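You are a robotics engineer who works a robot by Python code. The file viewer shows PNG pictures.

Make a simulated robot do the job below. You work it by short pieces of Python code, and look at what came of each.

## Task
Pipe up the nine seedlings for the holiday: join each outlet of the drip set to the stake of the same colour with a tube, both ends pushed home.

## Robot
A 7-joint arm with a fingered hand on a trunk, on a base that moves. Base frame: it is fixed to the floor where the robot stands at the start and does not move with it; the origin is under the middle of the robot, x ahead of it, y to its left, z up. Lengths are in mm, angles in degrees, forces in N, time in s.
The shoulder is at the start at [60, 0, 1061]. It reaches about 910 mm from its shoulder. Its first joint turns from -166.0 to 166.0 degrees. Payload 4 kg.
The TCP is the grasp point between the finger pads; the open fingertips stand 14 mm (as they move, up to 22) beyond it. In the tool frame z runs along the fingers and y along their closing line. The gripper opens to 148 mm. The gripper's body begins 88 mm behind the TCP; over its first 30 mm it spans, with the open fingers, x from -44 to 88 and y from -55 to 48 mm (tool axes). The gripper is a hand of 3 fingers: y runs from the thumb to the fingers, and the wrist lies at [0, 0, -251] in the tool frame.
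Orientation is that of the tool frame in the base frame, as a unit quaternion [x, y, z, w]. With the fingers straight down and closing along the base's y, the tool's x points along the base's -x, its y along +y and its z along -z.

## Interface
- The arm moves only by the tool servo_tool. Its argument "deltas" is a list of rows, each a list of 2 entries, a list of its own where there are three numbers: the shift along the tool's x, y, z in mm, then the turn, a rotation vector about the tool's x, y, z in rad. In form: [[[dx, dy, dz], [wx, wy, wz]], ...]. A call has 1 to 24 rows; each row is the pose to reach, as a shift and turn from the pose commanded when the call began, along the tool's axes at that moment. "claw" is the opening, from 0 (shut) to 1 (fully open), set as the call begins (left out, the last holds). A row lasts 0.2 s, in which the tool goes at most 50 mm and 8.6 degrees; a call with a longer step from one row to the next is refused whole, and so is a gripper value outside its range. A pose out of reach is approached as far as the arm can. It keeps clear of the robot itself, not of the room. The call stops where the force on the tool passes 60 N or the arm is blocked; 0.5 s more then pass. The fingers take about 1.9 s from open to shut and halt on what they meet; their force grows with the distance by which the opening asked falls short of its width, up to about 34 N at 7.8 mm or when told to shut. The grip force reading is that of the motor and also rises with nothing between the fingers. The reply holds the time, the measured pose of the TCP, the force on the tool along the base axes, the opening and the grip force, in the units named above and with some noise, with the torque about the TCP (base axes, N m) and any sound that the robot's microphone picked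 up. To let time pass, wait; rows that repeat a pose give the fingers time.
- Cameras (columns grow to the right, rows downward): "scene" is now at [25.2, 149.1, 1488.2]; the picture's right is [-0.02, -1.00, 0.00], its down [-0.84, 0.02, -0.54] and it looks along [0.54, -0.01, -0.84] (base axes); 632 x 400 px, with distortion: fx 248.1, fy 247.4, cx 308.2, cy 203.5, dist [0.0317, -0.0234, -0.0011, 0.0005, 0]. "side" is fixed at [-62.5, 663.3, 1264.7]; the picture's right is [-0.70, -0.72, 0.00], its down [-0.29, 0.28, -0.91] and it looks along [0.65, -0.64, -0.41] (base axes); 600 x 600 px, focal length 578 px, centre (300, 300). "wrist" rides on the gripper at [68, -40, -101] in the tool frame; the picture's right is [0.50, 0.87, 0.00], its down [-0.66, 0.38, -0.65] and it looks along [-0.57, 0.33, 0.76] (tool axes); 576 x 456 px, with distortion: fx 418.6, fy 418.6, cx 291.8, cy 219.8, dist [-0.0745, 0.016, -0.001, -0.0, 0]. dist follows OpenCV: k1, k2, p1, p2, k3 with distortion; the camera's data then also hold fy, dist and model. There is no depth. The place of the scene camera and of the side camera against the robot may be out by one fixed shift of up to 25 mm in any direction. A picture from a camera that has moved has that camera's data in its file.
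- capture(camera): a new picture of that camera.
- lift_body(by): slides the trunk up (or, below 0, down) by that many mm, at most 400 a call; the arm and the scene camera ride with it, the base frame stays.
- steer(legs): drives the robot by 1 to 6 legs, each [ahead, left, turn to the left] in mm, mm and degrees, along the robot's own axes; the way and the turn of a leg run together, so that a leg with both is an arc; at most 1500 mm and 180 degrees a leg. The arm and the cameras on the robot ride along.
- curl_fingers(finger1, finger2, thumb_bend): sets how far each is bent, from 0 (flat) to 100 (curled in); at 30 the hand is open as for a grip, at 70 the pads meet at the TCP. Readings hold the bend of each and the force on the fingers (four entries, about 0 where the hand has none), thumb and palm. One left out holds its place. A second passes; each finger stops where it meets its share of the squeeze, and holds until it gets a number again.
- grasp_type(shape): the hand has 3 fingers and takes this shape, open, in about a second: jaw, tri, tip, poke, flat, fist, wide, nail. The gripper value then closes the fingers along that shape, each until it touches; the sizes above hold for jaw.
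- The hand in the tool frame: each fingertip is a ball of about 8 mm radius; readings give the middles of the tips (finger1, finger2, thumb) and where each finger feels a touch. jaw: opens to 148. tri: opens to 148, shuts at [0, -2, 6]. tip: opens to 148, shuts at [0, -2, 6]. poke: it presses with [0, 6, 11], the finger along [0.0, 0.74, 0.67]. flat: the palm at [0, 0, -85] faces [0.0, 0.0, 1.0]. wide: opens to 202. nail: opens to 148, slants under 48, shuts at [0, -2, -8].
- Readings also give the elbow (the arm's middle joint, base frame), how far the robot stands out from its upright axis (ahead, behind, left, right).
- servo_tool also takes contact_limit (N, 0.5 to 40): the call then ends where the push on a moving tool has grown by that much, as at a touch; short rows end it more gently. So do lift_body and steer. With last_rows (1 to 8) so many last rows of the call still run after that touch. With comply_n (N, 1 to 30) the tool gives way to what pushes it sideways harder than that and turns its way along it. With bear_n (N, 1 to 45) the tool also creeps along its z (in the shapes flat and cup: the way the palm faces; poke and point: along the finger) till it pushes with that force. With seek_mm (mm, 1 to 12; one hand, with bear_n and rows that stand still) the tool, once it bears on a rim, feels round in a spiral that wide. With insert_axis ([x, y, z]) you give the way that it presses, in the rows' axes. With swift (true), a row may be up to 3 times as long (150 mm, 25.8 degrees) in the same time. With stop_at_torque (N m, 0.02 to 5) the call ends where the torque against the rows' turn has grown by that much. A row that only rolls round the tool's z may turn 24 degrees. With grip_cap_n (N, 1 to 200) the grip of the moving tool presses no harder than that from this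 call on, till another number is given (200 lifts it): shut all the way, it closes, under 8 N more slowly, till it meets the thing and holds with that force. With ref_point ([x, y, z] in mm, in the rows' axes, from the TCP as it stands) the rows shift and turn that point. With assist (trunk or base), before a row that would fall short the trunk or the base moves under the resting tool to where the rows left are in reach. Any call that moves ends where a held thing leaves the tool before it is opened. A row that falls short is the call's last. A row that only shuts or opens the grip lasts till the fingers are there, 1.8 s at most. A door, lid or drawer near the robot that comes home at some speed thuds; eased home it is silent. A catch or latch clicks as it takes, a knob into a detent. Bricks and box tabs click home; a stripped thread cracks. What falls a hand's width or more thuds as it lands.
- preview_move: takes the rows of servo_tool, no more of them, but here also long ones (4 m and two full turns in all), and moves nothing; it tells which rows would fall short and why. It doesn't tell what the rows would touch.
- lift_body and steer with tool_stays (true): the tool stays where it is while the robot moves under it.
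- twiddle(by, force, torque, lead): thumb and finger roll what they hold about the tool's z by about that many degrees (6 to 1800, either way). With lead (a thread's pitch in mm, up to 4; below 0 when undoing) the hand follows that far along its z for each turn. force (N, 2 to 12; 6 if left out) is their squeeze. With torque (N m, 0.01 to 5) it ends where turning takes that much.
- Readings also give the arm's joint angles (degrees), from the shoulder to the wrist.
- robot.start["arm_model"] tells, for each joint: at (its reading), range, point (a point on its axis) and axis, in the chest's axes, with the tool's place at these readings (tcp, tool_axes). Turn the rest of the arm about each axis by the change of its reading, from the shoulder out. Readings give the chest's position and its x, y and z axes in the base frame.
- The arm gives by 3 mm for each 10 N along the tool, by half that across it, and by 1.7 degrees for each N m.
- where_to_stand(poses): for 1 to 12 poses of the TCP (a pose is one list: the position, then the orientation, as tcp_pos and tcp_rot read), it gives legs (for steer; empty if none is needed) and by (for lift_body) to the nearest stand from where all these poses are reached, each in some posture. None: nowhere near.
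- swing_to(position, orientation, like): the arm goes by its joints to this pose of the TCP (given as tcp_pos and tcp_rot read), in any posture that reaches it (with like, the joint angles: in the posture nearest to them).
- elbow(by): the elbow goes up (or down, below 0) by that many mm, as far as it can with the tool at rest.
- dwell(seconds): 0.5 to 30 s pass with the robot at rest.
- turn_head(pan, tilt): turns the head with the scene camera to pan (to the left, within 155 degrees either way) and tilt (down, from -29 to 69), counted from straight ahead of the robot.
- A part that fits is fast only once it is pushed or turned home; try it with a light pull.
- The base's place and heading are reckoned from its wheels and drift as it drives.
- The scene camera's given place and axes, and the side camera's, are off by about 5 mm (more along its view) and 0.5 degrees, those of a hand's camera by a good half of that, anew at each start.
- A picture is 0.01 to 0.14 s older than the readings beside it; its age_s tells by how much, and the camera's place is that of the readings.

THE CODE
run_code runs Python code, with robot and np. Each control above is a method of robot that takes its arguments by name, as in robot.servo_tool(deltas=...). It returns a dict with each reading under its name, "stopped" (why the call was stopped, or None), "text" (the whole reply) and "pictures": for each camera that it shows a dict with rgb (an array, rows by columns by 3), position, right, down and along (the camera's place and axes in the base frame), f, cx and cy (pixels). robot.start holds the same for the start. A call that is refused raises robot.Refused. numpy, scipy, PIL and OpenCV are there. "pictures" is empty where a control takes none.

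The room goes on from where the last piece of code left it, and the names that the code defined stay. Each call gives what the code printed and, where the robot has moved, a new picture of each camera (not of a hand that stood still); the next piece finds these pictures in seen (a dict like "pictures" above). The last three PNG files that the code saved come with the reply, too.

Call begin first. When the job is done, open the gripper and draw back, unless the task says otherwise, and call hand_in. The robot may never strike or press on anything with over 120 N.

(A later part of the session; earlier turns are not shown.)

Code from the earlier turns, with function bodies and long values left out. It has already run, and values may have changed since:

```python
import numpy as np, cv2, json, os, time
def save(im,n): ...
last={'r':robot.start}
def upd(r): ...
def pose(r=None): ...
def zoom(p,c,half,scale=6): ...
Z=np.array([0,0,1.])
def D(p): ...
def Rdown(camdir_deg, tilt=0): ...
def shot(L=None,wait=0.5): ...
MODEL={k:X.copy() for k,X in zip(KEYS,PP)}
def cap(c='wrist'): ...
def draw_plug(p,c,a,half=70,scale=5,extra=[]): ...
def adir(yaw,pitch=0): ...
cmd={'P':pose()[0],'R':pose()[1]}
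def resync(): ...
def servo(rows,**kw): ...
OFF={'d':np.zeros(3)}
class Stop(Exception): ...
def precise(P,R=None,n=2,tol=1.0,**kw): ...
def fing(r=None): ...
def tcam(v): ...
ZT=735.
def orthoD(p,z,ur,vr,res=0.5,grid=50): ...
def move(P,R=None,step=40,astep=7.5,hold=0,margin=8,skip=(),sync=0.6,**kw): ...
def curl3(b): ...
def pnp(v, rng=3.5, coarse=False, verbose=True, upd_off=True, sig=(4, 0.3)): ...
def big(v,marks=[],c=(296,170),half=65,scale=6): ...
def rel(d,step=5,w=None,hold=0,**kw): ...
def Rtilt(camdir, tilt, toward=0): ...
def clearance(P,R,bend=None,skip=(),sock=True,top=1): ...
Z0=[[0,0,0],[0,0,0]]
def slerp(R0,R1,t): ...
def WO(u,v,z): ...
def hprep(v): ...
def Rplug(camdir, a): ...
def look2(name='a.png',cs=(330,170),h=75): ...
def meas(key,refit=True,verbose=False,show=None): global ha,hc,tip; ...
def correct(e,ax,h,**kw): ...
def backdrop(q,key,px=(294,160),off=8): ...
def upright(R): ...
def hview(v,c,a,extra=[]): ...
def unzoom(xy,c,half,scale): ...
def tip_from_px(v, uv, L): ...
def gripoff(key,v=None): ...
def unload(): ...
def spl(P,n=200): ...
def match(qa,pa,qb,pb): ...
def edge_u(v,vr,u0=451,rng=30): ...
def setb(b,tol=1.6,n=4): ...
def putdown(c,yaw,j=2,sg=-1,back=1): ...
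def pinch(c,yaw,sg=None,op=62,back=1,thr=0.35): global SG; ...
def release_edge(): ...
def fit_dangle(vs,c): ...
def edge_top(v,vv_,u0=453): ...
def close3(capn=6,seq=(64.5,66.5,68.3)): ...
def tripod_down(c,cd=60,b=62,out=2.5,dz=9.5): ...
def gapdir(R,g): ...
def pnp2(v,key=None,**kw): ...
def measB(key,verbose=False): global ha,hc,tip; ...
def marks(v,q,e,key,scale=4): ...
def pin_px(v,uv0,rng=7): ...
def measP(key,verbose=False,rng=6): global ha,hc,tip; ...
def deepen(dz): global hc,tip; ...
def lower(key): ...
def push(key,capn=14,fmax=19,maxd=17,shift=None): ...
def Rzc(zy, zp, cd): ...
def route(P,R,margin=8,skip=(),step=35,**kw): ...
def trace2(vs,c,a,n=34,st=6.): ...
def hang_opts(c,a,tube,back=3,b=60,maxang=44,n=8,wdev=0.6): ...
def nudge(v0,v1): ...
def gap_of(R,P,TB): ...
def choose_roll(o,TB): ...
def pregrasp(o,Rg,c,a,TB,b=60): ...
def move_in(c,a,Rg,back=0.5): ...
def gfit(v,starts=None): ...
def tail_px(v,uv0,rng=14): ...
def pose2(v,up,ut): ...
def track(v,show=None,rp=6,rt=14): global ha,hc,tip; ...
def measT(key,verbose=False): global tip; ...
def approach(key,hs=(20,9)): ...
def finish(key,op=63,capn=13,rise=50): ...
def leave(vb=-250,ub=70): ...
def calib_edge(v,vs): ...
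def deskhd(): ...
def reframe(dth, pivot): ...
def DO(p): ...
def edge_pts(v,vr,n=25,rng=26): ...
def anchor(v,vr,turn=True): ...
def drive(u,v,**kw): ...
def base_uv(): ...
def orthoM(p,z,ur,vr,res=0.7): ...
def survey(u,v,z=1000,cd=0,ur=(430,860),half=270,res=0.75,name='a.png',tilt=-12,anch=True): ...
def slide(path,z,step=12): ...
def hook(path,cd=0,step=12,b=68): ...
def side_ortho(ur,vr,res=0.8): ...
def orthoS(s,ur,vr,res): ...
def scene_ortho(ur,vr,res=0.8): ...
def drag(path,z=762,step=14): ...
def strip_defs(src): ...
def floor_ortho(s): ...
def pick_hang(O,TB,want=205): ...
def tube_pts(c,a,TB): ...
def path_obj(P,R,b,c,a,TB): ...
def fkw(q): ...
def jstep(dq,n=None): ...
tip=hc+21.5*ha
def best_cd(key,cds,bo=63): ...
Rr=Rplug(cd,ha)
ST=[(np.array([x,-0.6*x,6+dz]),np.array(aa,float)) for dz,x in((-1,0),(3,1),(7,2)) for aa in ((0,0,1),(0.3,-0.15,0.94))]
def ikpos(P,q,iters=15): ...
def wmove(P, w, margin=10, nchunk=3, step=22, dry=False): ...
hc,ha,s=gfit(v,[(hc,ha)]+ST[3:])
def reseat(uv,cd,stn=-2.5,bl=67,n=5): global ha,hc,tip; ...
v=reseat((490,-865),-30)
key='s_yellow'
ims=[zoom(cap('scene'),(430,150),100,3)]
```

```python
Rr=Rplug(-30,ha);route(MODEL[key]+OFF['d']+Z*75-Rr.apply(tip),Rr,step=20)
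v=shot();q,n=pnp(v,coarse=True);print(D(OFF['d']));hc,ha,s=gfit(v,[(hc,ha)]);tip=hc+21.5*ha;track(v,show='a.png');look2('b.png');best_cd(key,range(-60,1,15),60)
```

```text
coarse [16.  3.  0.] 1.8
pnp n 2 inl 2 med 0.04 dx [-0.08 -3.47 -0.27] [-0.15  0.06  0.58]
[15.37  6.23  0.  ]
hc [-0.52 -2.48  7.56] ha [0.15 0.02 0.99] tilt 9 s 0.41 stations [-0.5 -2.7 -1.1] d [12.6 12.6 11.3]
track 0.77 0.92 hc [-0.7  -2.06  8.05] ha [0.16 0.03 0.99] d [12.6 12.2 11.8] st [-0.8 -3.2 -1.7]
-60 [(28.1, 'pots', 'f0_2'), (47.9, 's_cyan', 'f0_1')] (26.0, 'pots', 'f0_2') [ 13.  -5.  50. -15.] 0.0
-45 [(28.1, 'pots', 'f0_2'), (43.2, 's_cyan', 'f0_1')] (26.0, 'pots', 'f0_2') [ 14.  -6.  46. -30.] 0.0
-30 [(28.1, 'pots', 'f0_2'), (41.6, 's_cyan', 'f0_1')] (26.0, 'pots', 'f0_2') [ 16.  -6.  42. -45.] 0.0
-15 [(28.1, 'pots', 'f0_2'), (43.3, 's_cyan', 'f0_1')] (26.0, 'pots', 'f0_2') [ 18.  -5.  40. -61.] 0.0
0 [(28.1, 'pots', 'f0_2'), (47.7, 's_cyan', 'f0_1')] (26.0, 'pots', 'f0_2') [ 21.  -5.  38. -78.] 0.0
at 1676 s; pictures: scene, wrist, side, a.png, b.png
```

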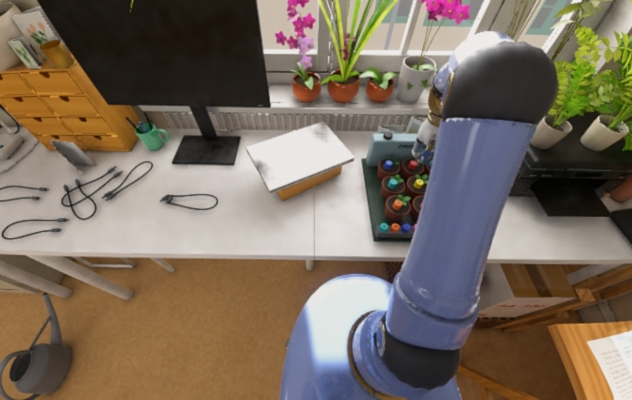

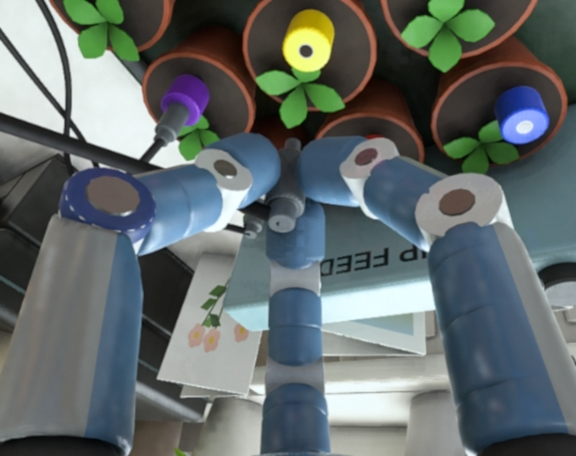

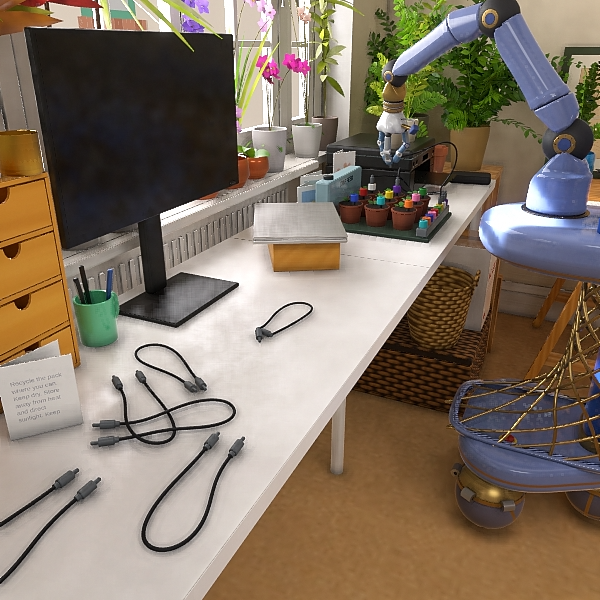

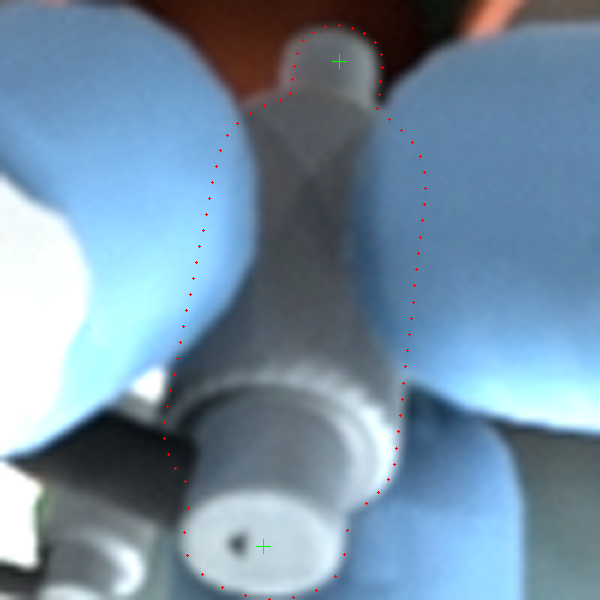

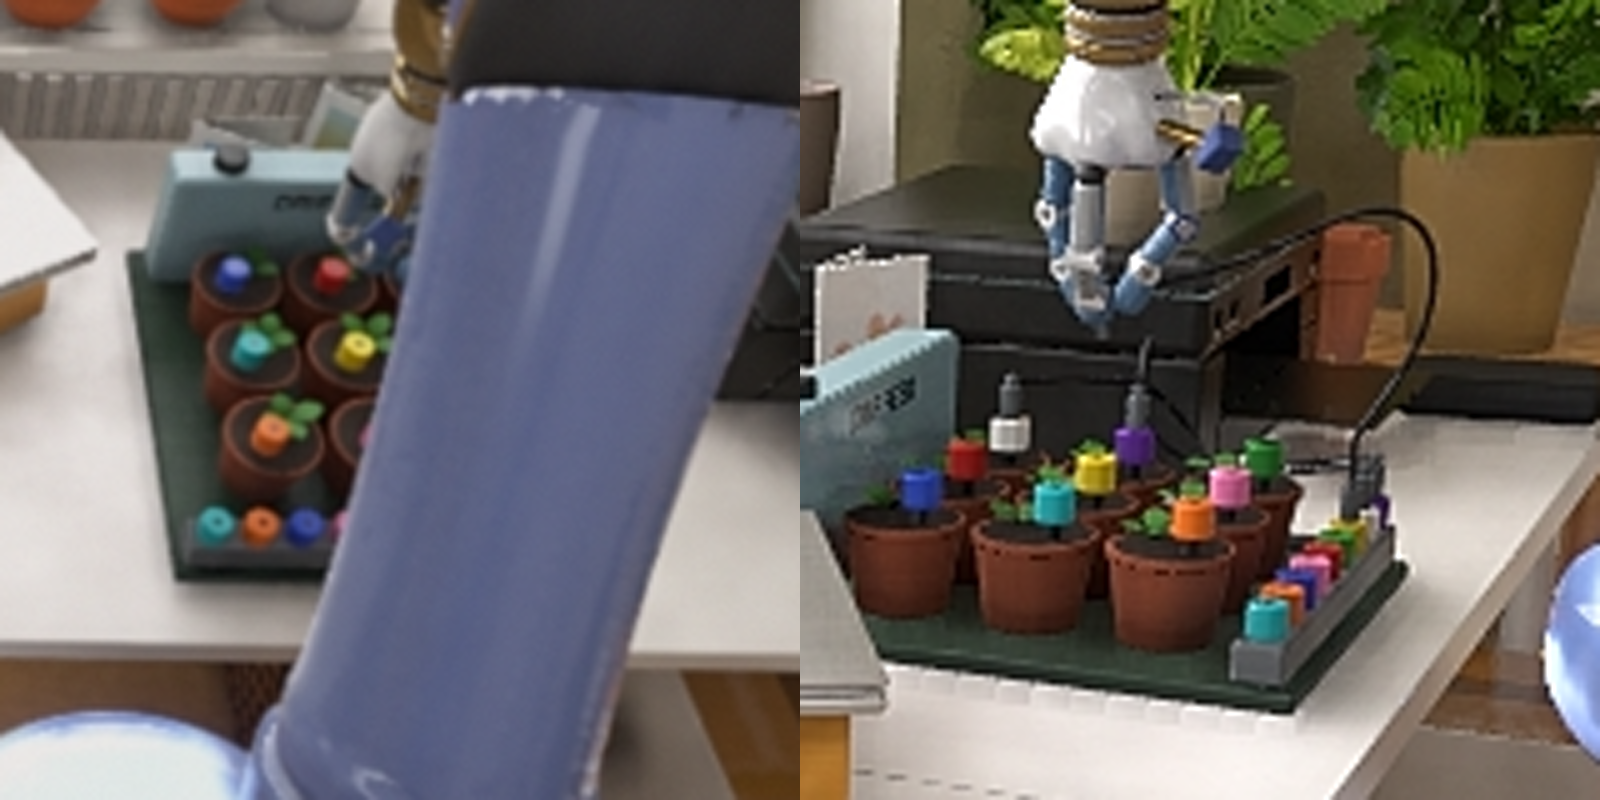

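```python
d=approach(key)
```

```text
track 0.78 0.93 hc [-0.7  -2.06  8.05] ha [0.16 0.03 0.99] d [12.6 12.2 11.8] st [-0.8 -3.2 -1.7]
  pin-hole [-0.55  7.75 76.  ] tilt [-0.1 -4.1] n 2 True F [-0.45, -0.13, 0.12]
clear at home (28.6, 'pots', 'f0_2')
track 0.61 0.94 hc [-0.81 -2.18  7.96] ha [0.16 0.02 0.99] d [12.7 12.2 11.7] st [-0.8 -3.1 -1.5]
  pin-hole [ 1.59 -1.28 18.67] tilt [-0.5 -0.2] n 3 True F [-0.01, 0.08, 0.13]
track 0.65 0.94 hc [-0.93 -2.24  7.57] ha [0.13 0.02 0.99] d [12.8 12.2 11.6] st [-0.6 -2.5 -1.2]
  pin-hole [ 0.19 -0.6  10.24] tilt [ 1.1 -1.1] n 4 True F [0.28, 0.43, 0.1]
depth -2.8 stopped in row 7: the force on the tool changed by as much as was asked; the commanded pose now lies on the row's line, as far along as the tool got [0.48, 0.04, 1.09]
  bend [69.0, 67.0, 67.0] tips [[7.7, 5.8, 5.4], [-12.0, 7.1, 5.1], [-0.2, -13.4, 6.2]] touch [[2.9, 2.0, 5.7], [-6.9, 2.5, 6.5], [-0.9, -8.6, 6.1]] ff [3.9, 4.6, 0.1, 0.0, 3.5, 0.0] F [-0.1, 0.4, 0.8] gf 4.5
at 1685 s; pictures: scene, wrist, side, a.png
```

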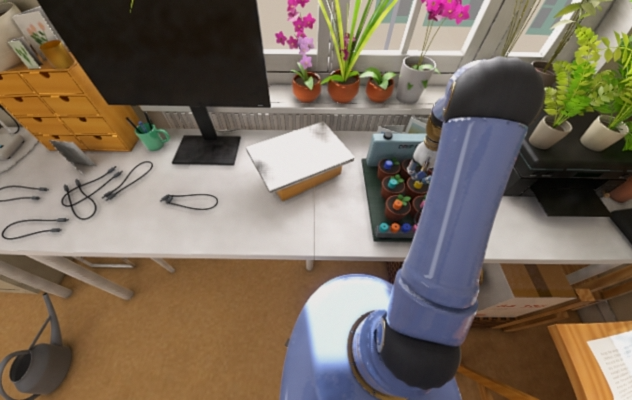

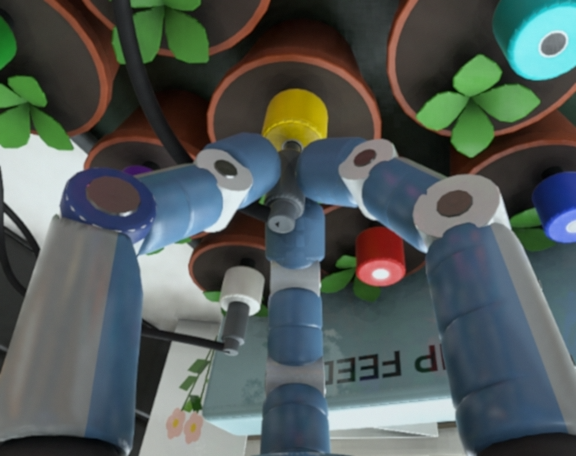

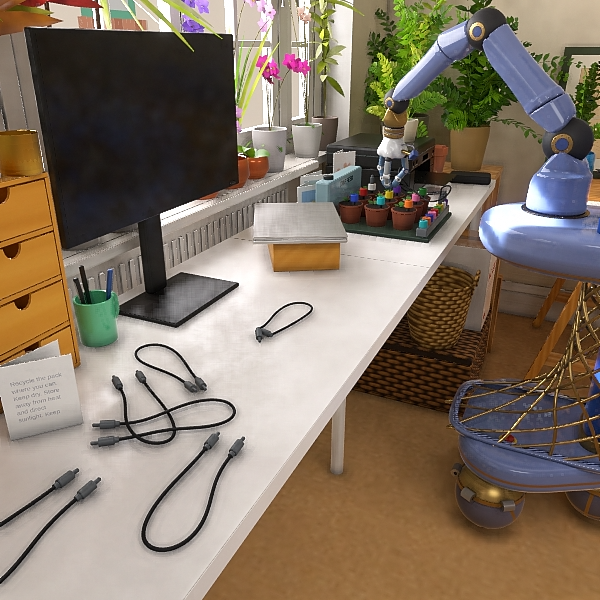

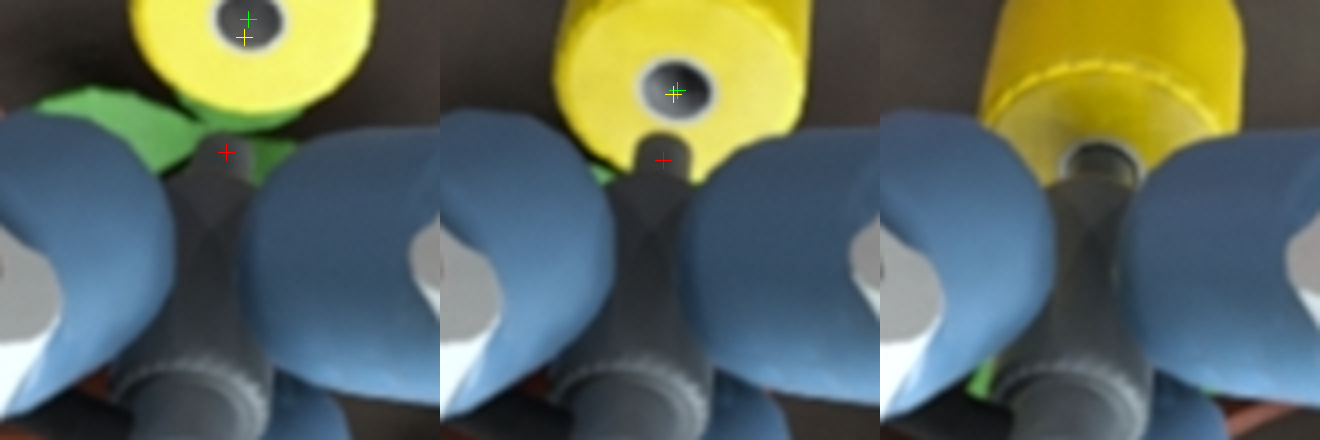

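```python
if finish(key,op=60):
    rel(Z*70,step=15,contact_limit=3);setb([35]*3)
    move(WO(560,-1090,1040),Rtilt(0,-5));v=shot();pnp(v);look2('b.png')
```

```text
2.0 dz 0.5 F [1.1 1.3 3.2] [11.8, 12.1] 10.6 [70.0, 68.0, 67.0]  
3.5 dz 1.6 F [0.3 0.3 4. ] [12.3, 12.5] 11.3 [70.0, 68.0, 67.0]  
5.0 dz 2.1 F [0.8 0.4 4.8] [12.2, 12.5] 11.5 [70.0, 68.0, 67.0]  
6.5 dz 2.0 F [0.6 0.6 6.8] [12.5, 13.0] 12.0 [70.0, 68.0, 67.0]  
8.0 dz 3.5 F [-0.1  0.7  8.3] [12.6, 13.3] 12.5 [70.0, 68.0, 67.0]  
9.5 dz 3.4 F [-0.3  0.5  9.3] [13.0, 13.2] 13.2 [70.0, 68.0, 67.0]  
11.0 dz 6.6 F [-0.1  1.1  7.9] [13.7, 13.3] 12.7 [70.0, 68.0, 67.0]  
  >> ['heard: snap']
12.5 dz 9.5 F [0.3 0.8 8.3] [13.3, 13.4] 13.1 [70.0, 68.0, 67.0] SNAP 
14.0 dz 9.7 F [ 1.1  0.6 11.2] [13.3, 13.7] 13.4 [70.0, 68.0, 67.0] SNAP 
15.5 dz 10.0 F [ 0.3 -1.1 11.8] [12.9, 14.2] 14.1 [70.0, 68.0, 67.0] SNAP 
17.0 dz 9.8 F [-2.2  0.3 16. ] [14.3, 14.0] 16.2 [70.0, 68.0, 67.0] SNAP 
F [-1.37, -1.47, 0.39]
rise None
pnp n 6 inl 6 med 0.06 dx [ 0.24 -2.66 -0.45] [-0.04  0.04  0.61]
at 1709 s; pictures: scene, wrist, side, a.png, b.png
```

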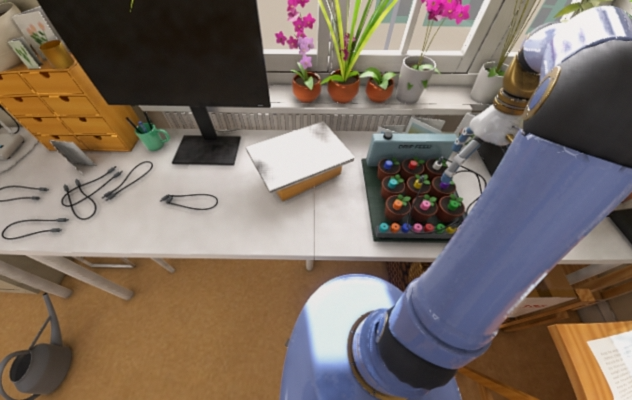

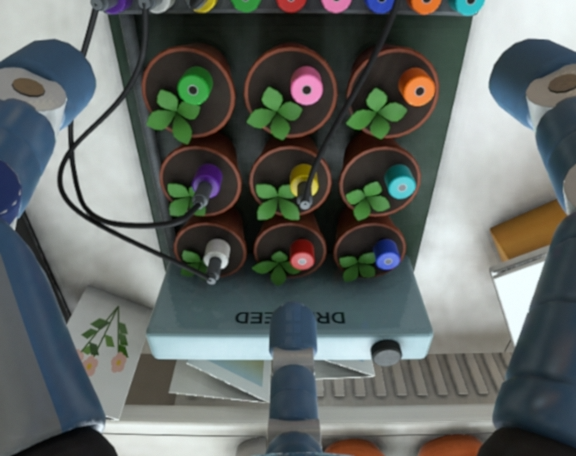

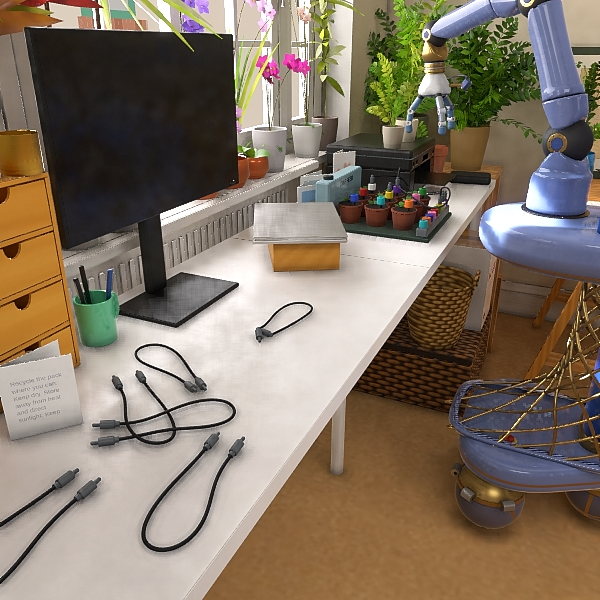

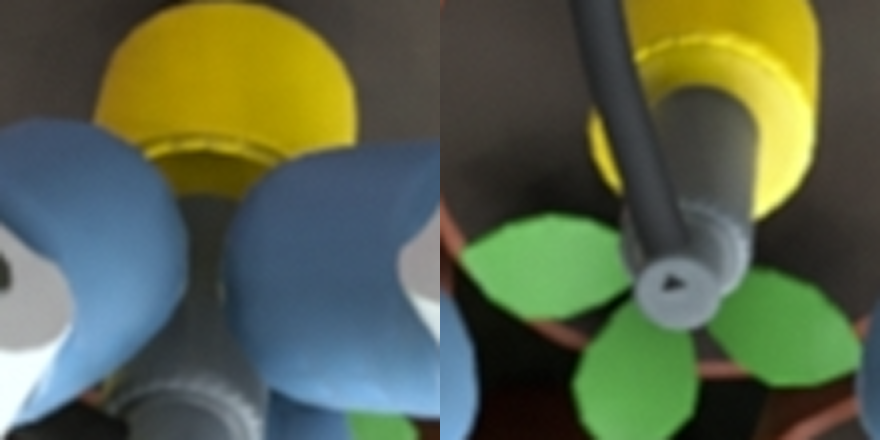

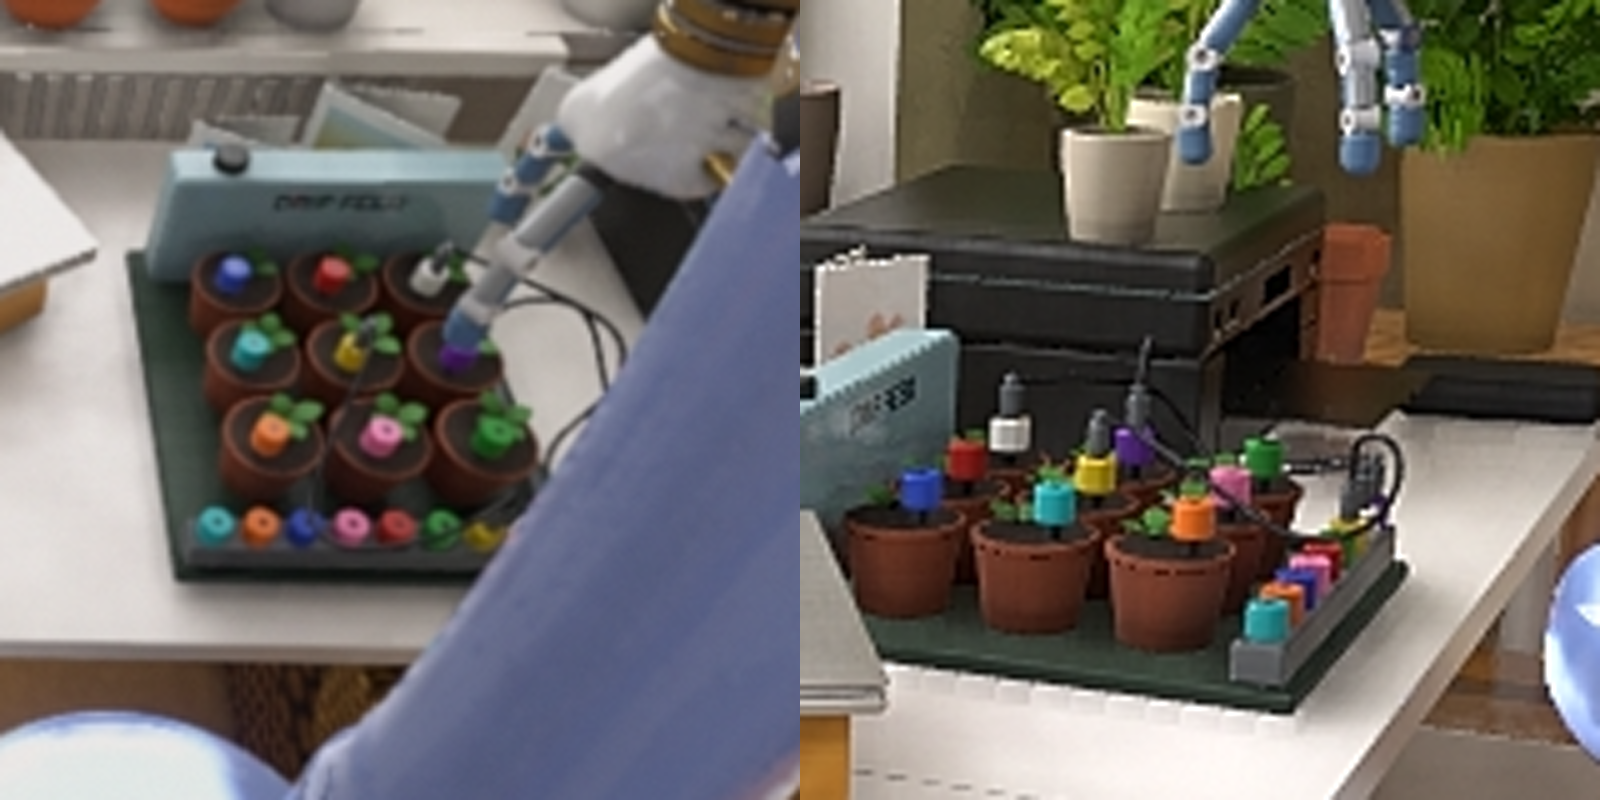

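```python
VA=[]
move(WO(480,-1090,1000),Rtilt(0,-8));shot(VA)
move(WO(530,-1040,1000),Rtilt(-80,0));shot(VA)
QA=[pnp(v)[0] for v in VA]
save(np.hstack([v['rgb'] for v in VA]),'a.png');save(orthoD(QA[0],820,(430,800),(-1330,-930),res=0.55),'b.png')
```

```text
pnp n 11 inl 11 med 0.05 dx [ 1.37 -1.8   0.52] [-0.05 -0.03  0.61]
pnp n 6 inl 6 med 0.1 dx [-2.45 -0.16  0.01] [-0.01 -0.1   0.75]
at 1714 s; pictures: scene, wrist, side, a.png, b.png
```

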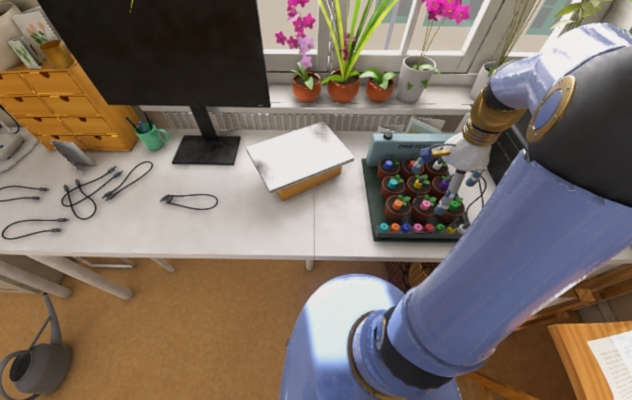

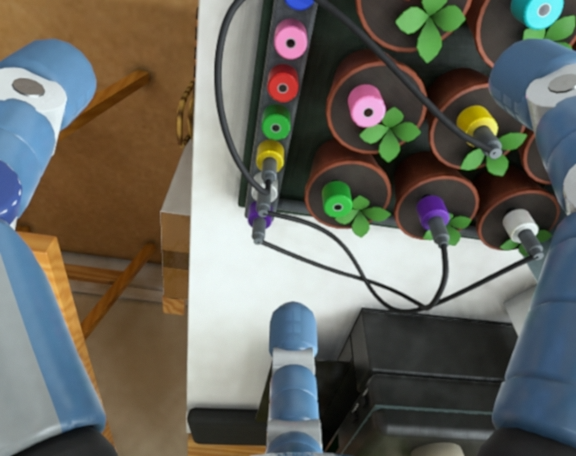

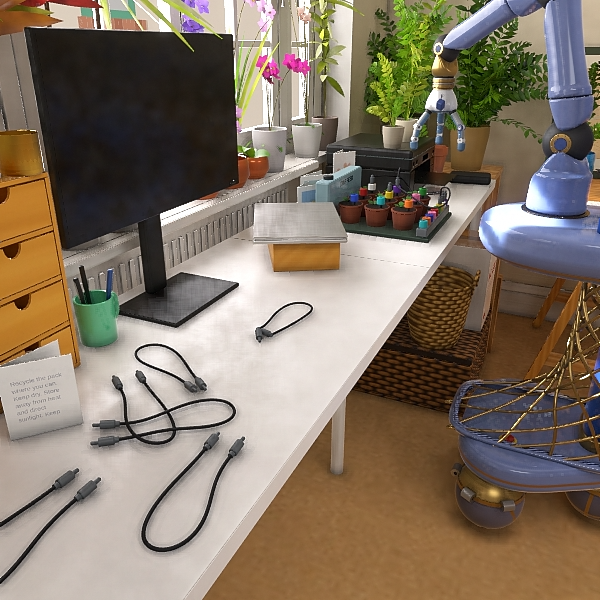

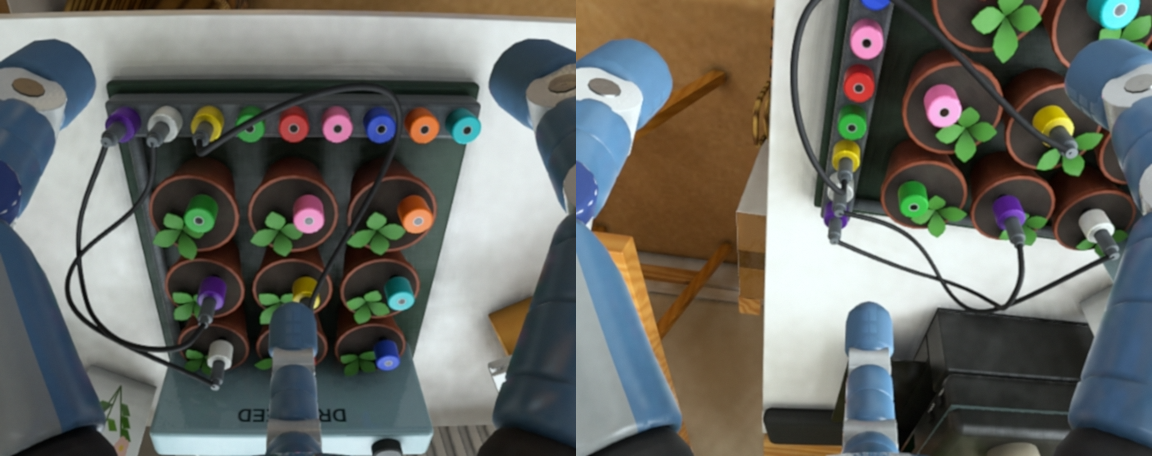

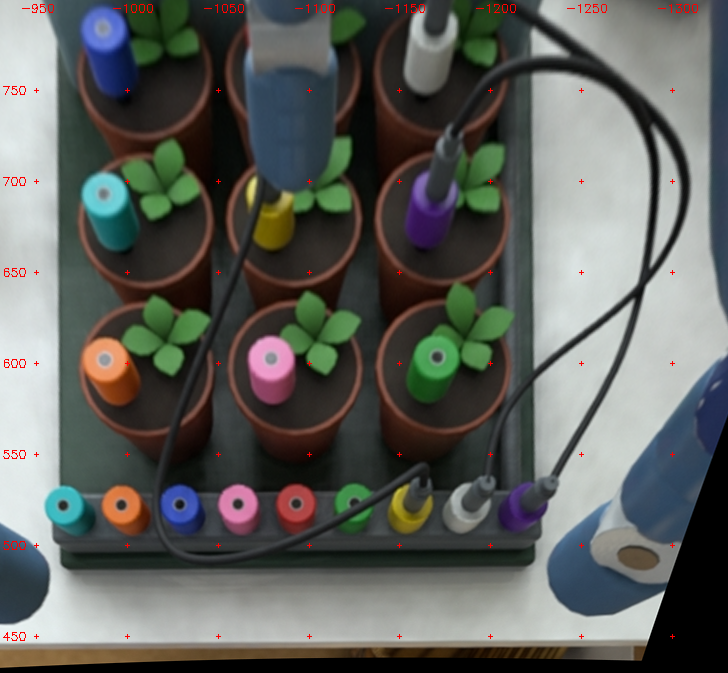

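```python
pa=spl([(203,152),(225,138),(260,115),(300,99),(340,90),(370,88),(392,97),(401,120),(396,150),(380,182),(355,222),(330,265),(316,290)])
pb=spl([(268,197),(250,178),(232,150),(222,115),(217,75),(221,40),(232,12),(243,0)])
X=match(QA[1],pb,QA[0],pa);print(D(X[::max(1,len(X)//12)]).round())
pb=spl([(325,0),(360,35),(400,78),(440,115),(470,140),(492,152)])
X2=match(QA[1],pb,QA[0],pa);print(D(X2[::max(1,len(X2)//8)]).round())
```

```text
[[  532. -1155.   849.]
 [  519. -1139.   855.]
 [  507. -1123.   856.]
 [  499. -1108.   854.]
 [  493. -1092.   852.]
 [  489. -1077.   851.]
 [  488. -1063.   846.]
 [  486. -1046.   863.]
 [  493. -1036.   897.]
 [  502. -1038.   914.]
 [  510. -1040.   927.]
 [  517. -1040.   946.]
 [  521. -1040.   969.]]
[[  551. -1095.   790.]
 [  597. -1100.   495.]
 [  542. -1035.   706.]
 [  543. -1016.   817.]
 [  566. -1029.   830.]
 [  590. -1043.   839.]
 [  615. -1056.   846.]
 [  643. -1070.   853.]
 [  663. -1075.   855.]]
at 1714 s; pictures: none, as the robot has not moved
```

```python
setb([50]*3);Rf=Rdown(0)
move(WO(492,-1072,900),Rf);move(WO(492,-1072,832),Rf,step=12,contact_limit=2);print(clearance(*pose()))
ims=[cap()['rgb']];curl3(70);fing();ims.append(cap()['rgb'])
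for P,cd in [((515,-1065,890),-15),((565,-1080,950),-45),((620,-1140,968),-60),((665,-1205,935),-60),((685,-1245,880),-60)]:
    move(WO(*P),Rdown(cd),step=12)
    if P[0] in(620,685): ims.append(cap()['rgb'])
save(np.vstack([np.hstack(ims[:2]),np.hstack(ims[2:])]),'a.png');look2('b.png');fing()
```

```text
(20.7, 'pots', 'f1_2')
  bend [56.0, 56.0, 65.0] tips [[26.4, 15.0, 10.4], [-26.9, 15.4, 10.4], [0.1, -22.8, 8.7]] touch None ff [0.0, 0.0, 0.1, 0.0, 0.1, 0.0] F [0.6, -0.2, -0.4] gf 0.0
  bend [70.0, 68.0, 68.0] tips [[7.0, 2.9, 6.2], [-8.8, 4.5, 7.0], [0.8, -17.0, 8.5]] touch None ff [0.1, 0.0, 0.0, 0.0, 0.1, 0.0] F [-9.8, 2.4, -0.9] gf 0.0
at 1732 s; pictures: scene, wrist, side, a.png, b.png
```

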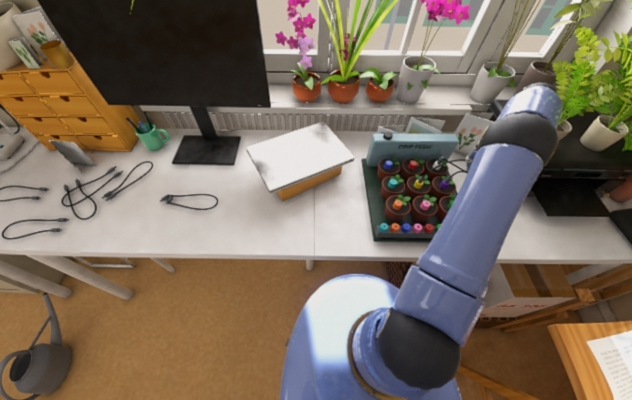

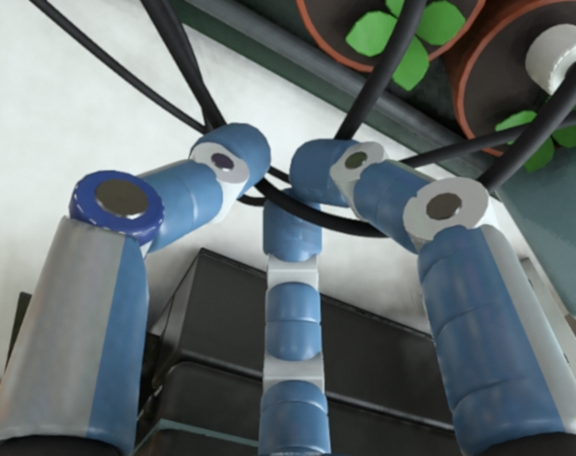

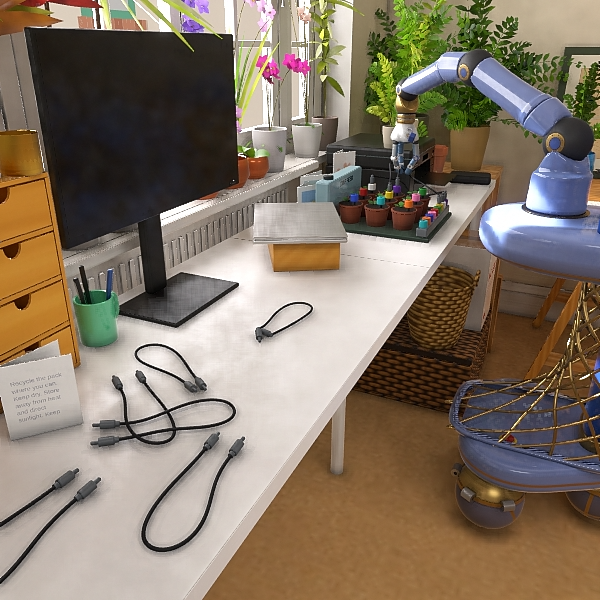

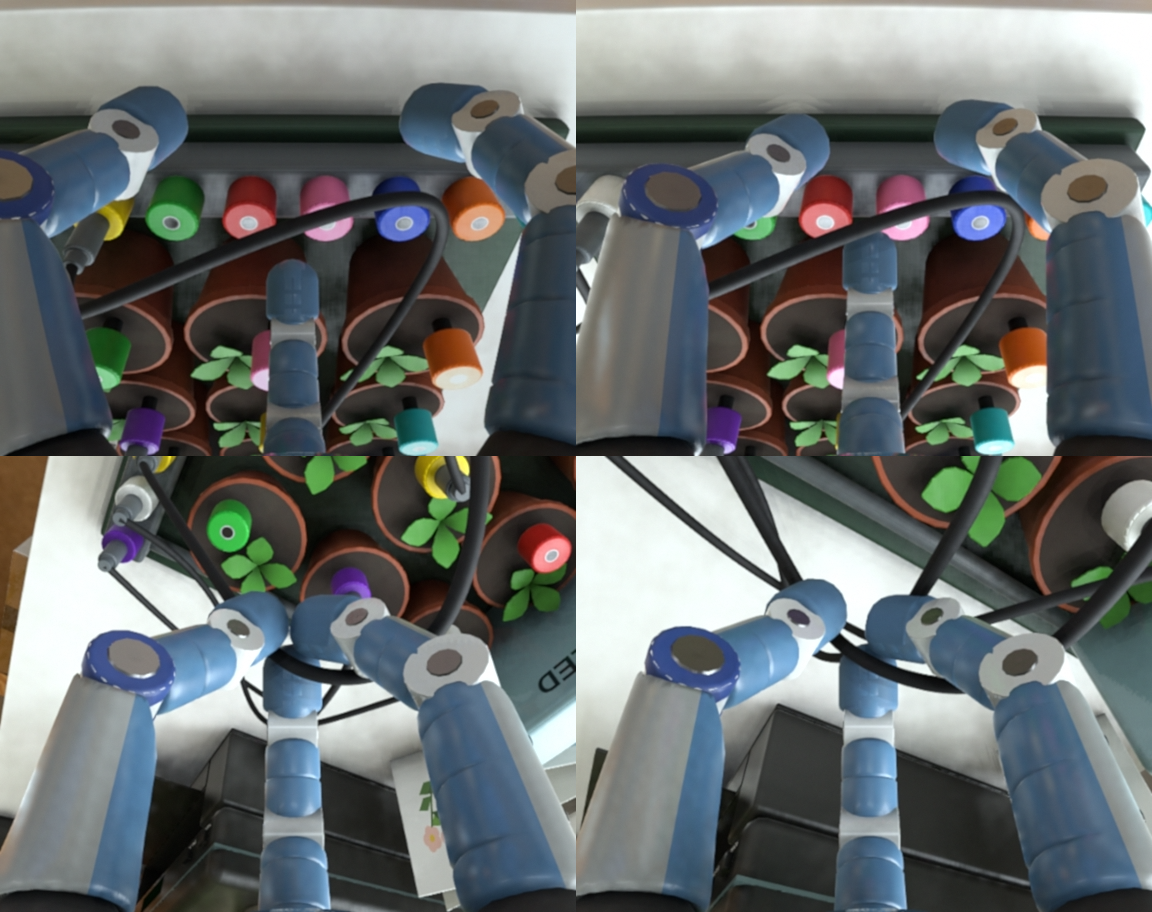

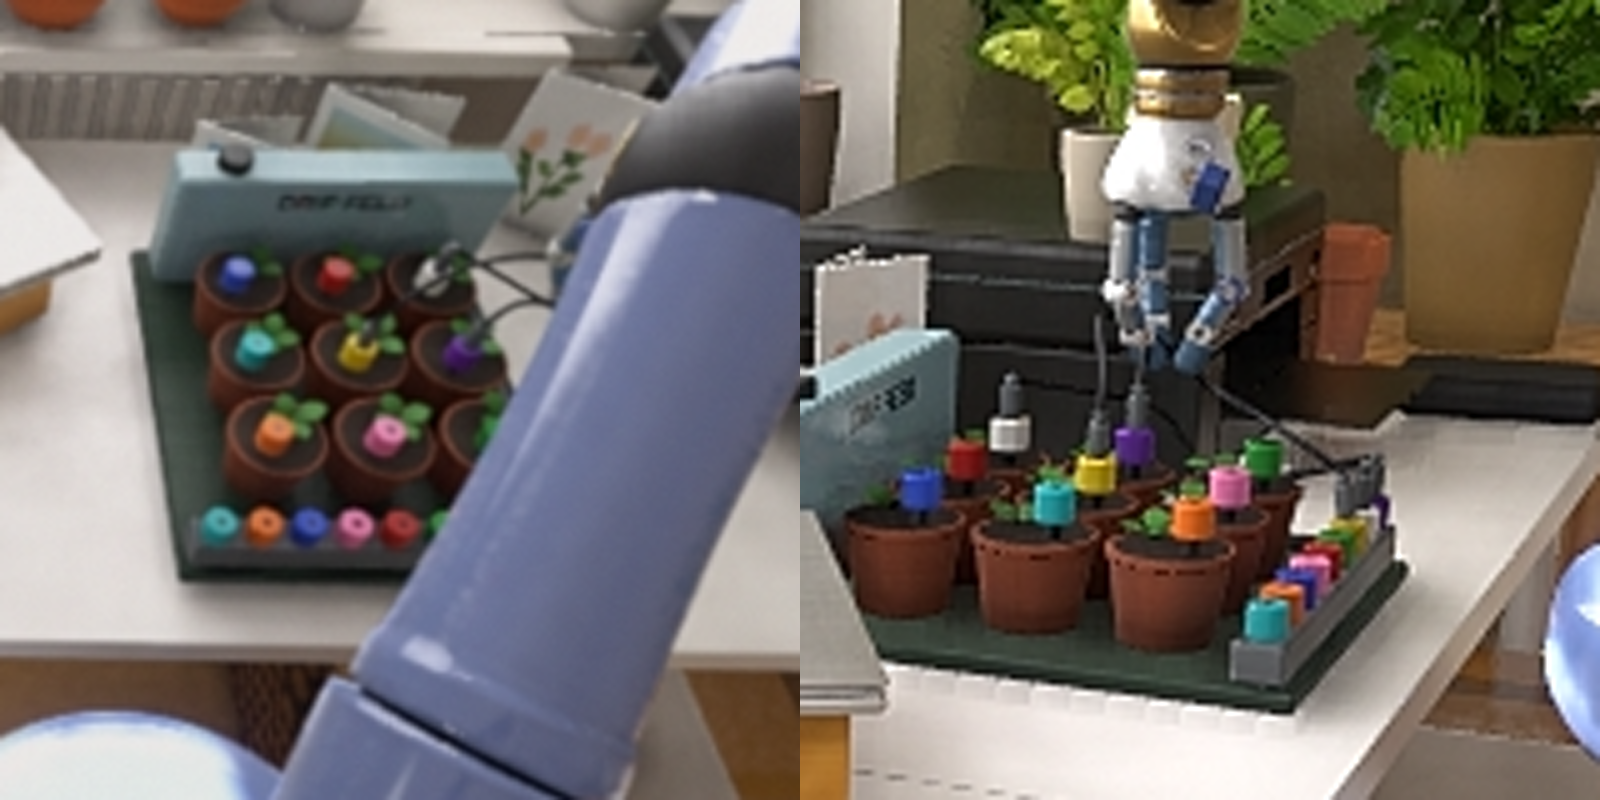

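```python
resync();rel(adir(150)*20-Z*5,step=10);fing()
setb([50]*3);setb([35]*3);upd(robot.dwell(seconds=1));ims=[cap()['rgb']]
rel(Z*110,step=12,contact_limit=3);print(last['r']['stopped'])
move(WO(500,-1130,1010),Rtilt(0,-8));v=shot();q,n=pnp(v);ims.append(v['rgb'])
save(np.hstack(ims),'a.png');look2('b.png')
```

```text
bend [70.0, 68.0, 69.0] tips [[7.3, 3.8, 5.6], [-9.5, 7.0, 7.3], [-0.6, -12.3, 8.0]] touch None ff [0.1, 0.0, 0.1, 0.0, 0.0, 0.1] F [0.3, -0.7, 0.8] gf 0.0
setb off [50, 50, 50] [52.0, 50.0, 51.0]
stopped in row 7: the force on the tool changed by as much as was asked; the commanded pose now lies on the row's line, as far along as the tool got
pnp n 11 inl 9 med 0.04 dx [-0.65 -0.25  0.93] [-0.11 -0.01  0.67]
at 1747 s; pictures: scene, wrist, side, a.png, b.png
```

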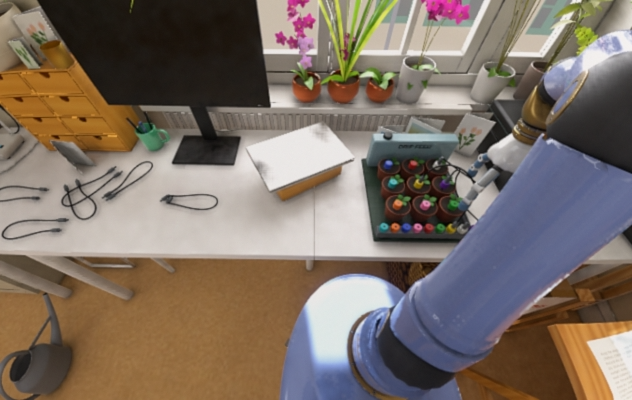

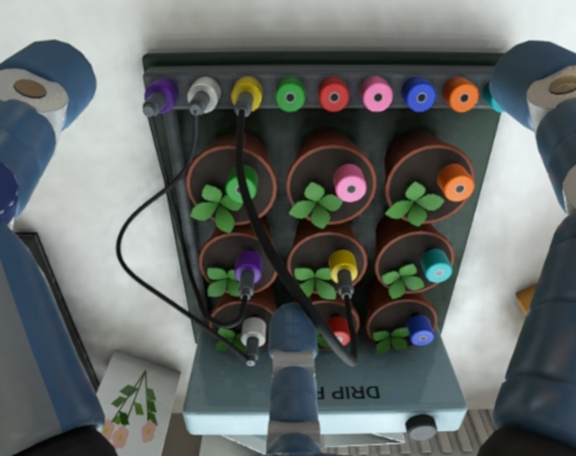

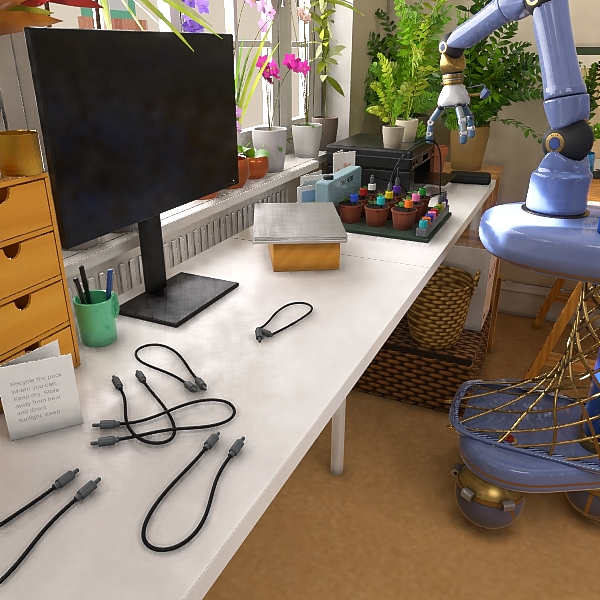

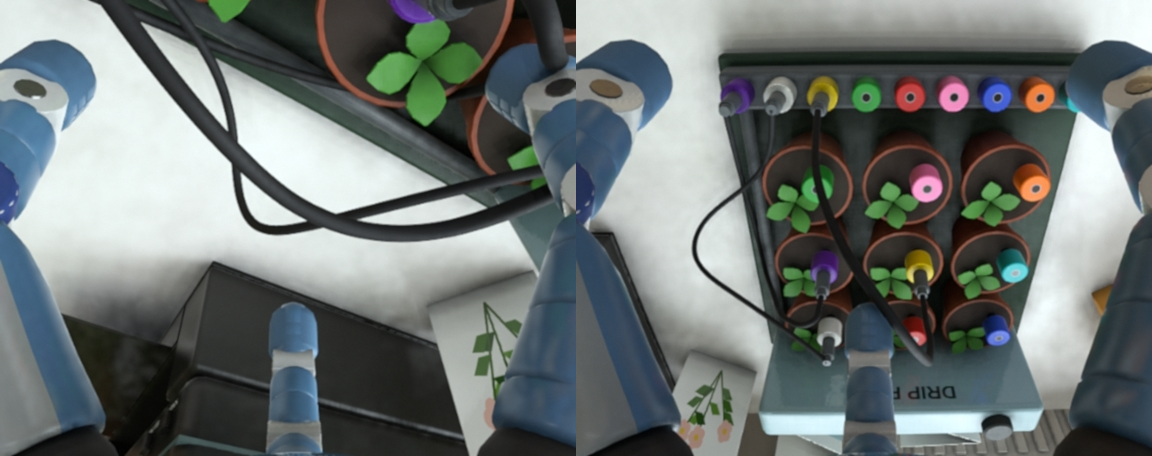

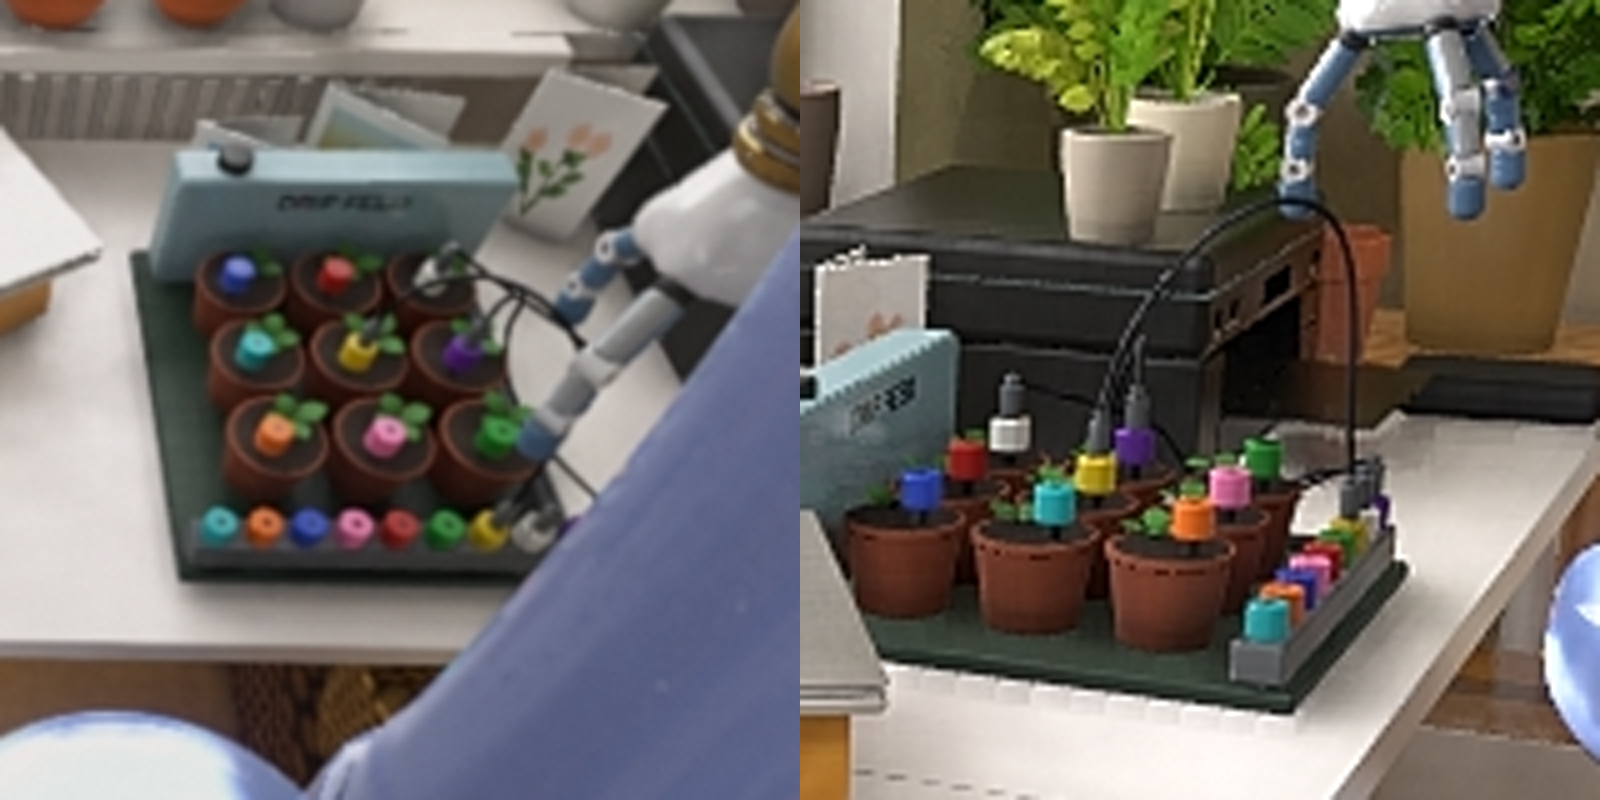

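```python
r=rel(Z*70,step=12,contact_limit=3);print(r['stopped'])
move(WO(500,-1130,1090),Rtilt(0,-5));upd(robot.dwell(seconds=2));v=shot();q,n=pnp(v)
save(v['rgb'],'a.png');look2('b.png')
```

```text
None
pnp n 12 inl 12 med 0.04 dx [-0.1  -0.25 -0.18] [-0.01 -0.03  0.57]
at 1753 s; pictures: scene, wrist, side, a.png, b.png
```

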